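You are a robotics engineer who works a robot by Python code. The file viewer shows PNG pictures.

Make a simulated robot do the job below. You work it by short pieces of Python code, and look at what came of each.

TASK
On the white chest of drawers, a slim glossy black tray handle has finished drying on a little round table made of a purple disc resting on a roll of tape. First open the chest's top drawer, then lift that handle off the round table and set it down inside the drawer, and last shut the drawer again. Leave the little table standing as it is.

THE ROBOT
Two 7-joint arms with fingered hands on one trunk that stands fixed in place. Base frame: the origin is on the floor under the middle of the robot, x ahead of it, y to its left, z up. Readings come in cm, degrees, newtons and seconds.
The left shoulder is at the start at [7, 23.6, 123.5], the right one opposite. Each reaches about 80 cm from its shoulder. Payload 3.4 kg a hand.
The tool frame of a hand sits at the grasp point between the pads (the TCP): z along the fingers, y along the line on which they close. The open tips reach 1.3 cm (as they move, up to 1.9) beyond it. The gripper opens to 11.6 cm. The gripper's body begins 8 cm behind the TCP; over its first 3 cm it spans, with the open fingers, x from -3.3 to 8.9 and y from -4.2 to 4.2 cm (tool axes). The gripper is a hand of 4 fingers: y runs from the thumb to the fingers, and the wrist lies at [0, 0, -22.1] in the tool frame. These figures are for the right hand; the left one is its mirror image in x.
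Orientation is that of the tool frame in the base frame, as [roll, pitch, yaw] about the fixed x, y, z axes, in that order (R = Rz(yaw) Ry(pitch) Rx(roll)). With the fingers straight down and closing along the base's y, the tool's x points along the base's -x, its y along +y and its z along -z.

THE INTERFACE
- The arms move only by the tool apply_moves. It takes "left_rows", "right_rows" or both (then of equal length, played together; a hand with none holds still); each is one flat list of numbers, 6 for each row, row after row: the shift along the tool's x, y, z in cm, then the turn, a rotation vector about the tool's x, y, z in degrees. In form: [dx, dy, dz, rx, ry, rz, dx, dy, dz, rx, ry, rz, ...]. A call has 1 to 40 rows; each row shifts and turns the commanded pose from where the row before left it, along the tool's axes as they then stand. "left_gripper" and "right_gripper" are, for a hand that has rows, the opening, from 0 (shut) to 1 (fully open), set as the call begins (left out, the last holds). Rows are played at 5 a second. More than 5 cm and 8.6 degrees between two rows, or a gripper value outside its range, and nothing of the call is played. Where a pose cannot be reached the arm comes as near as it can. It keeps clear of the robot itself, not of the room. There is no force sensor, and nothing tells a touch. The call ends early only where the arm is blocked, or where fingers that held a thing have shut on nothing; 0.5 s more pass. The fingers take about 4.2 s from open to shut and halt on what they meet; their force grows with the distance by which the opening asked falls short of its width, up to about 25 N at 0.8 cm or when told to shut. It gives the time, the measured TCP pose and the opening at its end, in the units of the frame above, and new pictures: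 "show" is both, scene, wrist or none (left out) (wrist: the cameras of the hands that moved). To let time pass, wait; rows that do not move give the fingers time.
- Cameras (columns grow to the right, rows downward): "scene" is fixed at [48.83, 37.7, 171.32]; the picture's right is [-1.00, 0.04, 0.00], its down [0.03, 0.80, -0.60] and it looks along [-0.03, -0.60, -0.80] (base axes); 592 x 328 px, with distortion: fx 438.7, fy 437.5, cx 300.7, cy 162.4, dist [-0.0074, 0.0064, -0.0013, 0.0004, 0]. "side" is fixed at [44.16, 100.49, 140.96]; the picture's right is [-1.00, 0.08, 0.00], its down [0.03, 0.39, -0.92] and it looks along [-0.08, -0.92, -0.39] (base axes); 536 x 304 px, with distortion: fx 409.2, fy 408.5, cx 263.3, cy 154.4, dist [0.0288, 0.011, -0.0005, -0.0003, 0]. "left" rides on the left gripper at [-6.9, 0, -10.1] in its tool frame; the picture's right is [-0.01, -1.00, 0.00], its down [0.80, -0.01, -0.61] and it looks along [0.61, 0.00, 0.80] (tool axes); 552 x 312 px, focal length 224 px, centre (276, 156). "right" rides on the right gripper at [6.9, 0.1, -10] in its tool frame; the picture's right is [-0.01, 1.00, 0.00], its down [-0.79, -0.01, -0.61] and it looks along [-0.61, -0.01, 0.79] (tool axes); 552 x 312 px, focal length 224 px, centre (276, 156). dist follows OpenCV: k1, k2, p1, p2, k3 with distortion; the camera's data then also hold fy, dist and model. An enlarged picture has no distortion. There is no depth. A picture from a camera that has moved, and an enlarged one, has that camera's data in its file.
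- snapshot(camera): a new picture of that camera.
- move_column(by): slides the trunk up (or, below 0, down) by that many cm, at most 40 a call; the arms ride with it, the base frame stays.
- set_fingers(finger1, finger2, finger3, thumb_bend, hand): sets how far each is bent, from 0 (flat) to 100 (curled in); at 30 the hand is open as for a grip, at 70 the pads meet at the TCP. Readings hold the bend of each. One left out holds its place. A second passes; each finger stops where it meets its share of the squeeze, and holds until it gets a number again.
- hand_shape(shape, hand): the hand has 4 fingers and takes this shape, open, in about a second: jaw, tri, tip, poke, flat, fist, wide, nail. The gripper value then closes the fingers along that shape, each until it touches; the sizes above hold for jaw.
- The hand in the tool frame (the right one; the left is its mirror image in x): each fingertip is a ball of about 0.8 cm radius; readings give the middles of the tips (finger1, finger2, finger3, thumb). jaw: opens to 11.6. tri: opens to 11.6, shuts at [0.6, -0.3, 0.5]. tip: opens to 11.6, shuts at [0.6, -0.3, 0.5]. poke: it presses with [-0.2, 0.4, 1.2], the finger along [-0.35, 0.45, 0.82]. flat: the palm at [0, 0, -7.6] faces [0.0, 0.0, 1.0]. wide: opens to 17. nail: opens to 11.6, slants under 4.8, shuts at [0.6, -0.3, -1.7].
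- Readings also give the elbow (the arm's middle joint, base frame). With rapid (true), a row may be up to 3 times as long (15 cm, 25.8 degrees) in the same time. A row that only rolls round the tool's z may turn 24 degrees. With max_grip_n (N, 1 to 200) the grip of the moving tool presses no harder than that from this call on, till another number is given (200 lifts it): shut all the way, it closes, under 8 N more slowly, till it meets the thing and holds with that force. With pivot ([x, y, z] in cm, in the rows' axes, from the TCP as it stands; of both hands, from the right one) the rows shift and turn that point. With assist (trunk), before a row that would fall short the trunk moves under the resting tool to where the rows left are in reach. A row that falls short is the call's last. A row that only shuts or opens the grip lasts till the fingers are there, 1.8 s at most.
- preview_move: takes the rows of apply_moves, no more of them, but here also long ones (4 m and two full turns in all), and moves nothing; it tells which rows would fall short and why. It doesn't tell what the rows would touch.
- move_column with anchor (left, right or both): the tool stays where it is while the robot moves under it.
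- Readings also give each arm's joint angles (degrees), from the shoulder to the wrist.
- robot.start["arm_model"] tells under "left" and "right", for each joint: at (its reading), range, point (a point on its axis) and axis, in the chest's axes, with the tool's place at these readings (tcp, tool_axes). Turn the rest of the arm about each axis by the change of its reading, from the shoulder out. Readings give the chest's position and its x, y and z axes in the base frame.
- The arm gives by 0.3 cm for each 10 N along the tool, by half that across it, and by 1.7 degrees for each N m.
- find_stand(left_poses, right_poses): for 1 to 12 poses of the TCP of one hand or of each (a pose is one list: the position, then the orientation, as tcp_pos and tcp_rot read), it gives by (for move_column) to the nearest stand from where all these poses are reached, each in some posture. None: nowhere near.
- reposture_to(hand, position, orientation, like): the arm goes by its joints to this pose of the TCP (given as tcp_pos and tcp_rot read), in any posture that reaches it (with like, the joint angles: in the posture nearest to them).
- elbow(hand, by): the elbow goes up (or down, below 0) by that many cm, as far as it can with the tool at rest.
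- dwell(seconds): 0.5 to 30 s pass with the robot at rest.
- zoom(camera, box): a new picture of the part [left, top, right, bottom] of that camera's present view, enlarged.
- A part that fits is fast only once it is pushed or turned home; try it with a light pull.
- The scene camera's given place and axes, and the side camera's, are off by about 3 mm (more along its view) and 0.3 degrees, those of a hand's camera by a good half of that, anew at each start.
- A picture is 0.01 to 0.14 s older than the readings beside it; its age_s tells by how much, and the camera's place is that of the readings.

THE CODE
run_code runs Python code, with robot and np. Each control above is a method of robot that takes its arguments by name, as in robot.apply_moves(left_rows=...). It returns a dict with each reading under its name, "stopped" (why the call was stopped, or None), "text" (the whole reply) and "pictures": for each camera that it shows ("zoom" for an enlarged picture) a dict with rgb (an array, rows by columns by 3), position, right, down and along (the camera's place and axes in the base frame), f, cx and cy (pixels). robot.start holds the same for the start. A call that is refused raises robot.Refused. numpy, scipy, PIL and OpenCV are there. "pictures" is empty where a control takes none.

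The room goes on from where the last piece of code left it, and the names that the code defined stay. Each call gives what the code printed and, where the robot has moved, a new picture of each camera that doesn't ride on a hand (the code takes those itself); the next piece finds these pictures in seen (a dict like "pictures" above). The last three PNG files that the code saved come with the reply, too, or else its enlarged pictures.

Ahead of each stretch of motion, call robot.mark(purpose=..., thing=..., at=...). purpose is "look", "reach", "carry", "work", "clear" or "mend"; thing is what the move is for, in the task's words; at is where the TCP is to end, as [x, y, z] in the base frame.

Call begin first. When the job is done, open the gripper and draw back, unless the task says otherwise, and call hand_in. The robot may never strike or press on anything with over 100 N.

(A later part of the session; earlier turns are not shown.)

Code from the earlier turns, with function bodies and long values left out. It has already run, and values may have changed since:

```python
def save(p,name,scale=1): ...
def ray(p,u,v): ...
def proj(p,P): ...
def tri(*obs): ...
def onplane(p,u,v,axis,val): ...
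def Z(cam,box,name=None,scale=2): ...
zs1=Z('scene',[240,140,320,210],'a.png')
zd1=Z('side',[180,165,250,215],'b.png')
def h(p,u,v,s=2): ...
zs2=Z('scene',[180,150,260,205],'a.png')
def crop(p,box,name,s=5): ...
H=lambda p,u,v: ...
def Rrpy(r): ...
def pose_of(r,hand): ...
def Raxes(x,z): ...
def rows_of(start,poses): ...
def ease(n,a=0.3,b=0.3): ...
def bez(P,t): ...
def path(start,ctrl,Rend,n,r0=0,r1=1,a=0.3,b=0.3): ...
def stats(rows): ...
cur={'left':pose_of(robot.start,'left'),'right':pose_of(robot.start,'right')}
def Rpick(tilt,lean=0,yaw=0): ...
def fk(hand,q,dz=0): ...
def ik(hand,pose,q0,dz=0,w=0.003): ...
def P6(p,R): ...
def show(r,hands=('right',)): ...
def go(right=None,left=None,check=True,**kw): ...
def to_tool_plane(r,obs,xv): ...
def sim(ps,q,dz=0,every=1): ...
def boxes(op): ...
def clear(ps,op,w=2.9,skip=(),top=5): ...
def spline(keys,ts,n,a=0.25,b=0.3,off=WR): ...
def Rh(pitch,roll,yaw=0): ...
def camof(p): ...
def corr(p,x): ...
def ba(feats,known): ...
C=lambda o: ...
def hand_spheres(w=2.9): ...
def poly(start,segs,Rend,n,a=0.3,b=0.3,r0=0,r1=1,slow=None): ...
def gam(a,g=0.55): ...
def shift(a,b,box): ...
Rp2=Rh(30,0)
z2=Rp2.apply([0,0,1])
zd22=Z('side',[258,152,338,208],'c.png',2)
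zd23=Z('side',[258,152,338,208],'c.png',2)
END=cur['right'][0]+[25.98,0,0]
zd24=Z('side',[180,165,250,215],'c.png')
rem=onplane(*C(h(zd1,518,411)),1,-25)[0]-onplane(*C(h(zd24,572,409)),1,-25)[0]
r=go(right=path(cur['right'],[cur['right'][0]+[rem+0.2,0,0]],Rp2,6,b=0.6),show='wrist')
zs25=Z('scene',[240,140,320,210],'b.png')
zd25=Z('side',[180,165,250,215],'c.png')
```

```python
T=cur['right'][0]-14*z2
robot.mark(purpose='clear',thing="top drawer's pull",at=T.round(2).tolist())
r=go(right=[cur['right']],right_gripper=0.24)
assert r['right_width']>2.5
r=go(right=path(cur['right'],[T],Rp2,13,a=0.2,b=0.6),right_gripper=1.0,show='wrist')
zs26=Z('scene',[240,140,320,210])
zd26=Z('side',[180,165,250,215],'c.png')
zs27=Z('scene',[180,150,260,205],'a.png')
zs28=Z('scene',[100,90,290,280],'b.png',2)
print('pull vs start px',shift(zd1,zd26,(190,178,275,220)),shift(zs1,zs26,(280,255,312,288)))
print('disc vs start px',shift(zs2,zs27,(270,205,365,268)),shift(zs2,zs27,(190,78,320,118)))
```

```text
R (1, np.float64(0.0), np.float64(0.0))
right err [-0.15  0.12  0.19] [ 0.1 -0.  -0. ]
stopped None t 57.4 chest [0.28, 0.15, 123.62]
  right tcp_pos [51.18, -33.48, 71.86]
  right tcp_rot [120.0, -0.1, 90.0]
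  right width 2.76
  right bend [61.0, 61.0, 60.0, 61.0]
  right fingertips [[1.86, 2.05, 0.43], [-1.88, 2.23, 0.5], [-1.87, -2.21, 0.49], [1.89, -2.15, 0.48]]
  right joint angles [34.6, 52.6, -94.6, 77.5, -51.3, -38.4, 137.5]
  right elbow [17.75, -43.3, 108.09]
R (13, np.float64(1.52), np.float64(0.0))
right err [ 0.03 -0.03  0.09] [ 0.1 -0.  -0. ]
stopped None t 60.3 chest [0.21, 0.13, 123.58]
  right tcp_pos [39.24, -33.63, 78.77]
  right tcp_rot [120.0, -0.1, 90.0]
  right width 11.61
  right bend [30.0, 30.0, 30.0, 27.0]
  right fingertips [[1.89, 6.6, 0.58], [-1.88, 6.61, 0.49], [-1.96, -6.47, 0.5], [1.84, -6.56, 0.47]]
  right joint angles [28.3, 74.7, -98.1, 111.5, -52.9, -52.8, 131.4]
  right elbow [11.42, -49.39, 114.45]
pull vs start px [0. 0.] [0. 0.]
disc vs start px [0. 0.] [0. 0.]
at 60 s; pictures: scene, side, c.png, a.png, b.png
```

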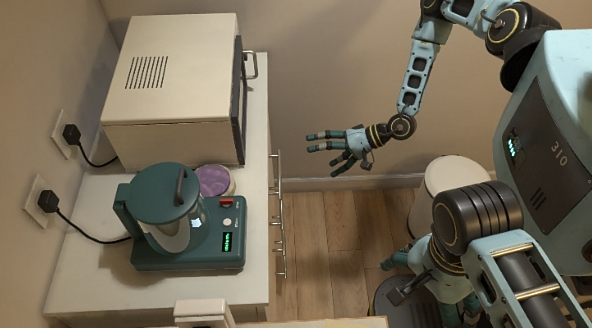

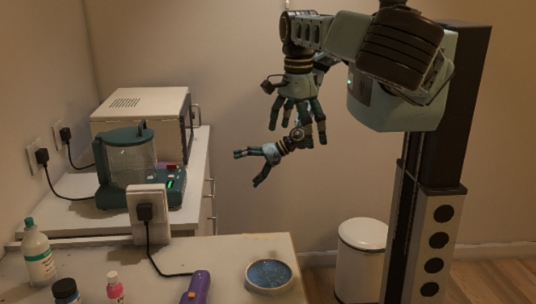

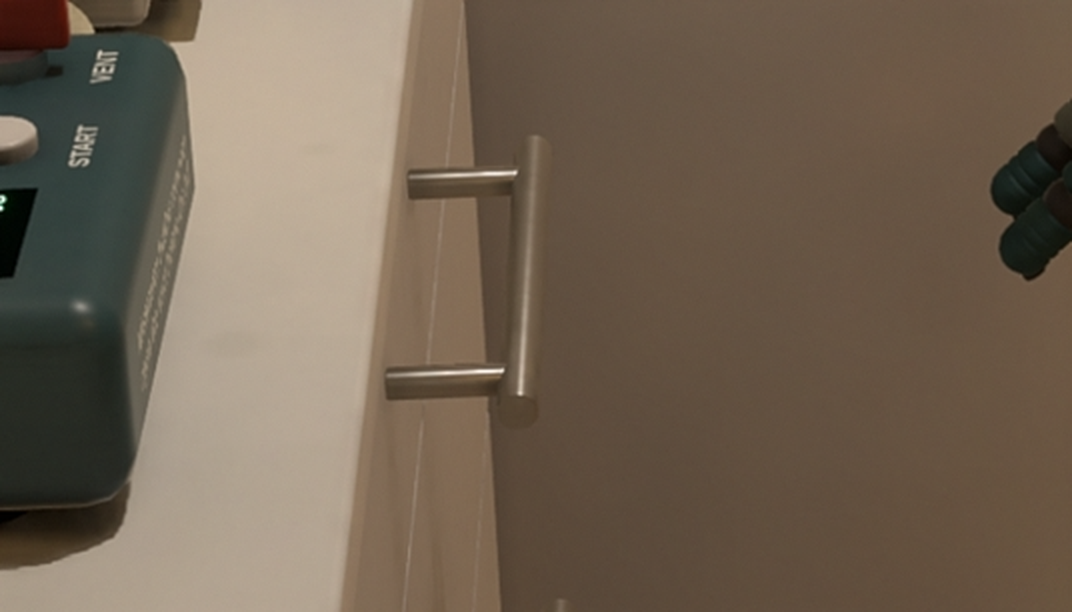

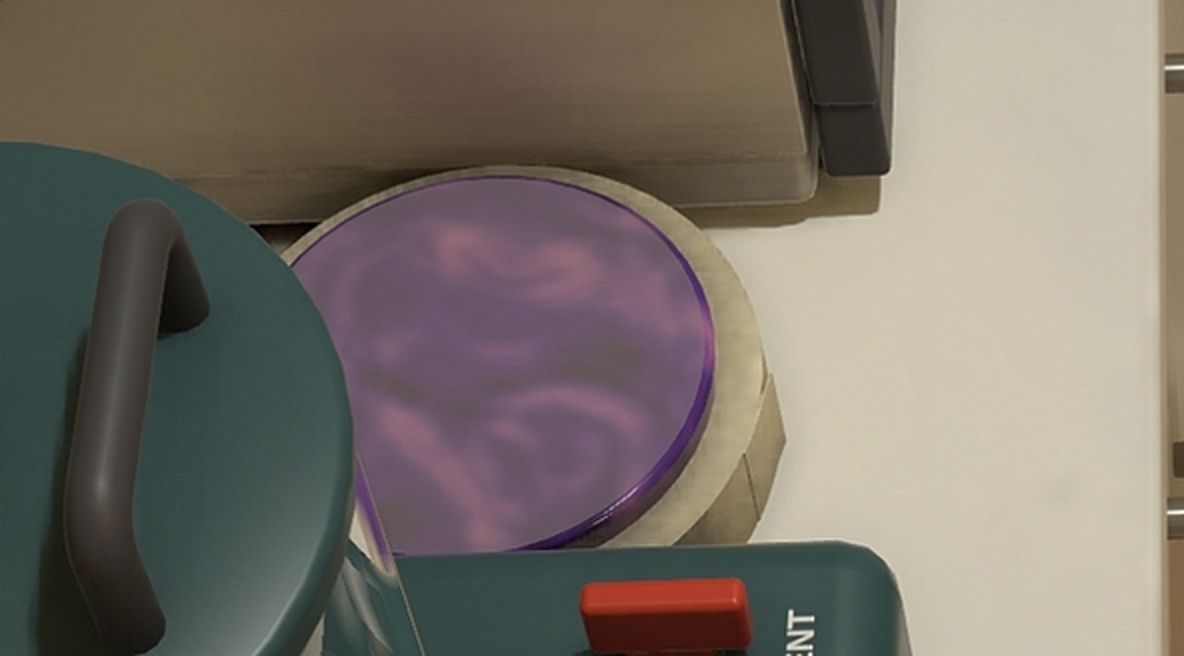

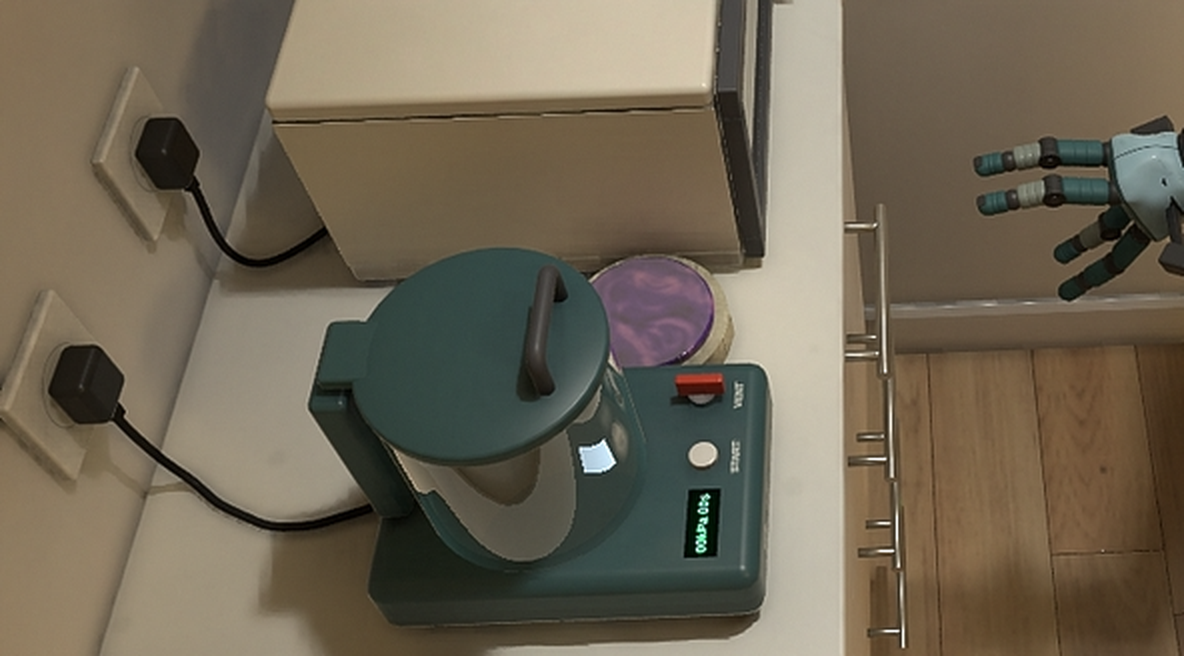

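Request:
hand_in()

```text
Handed in.
```

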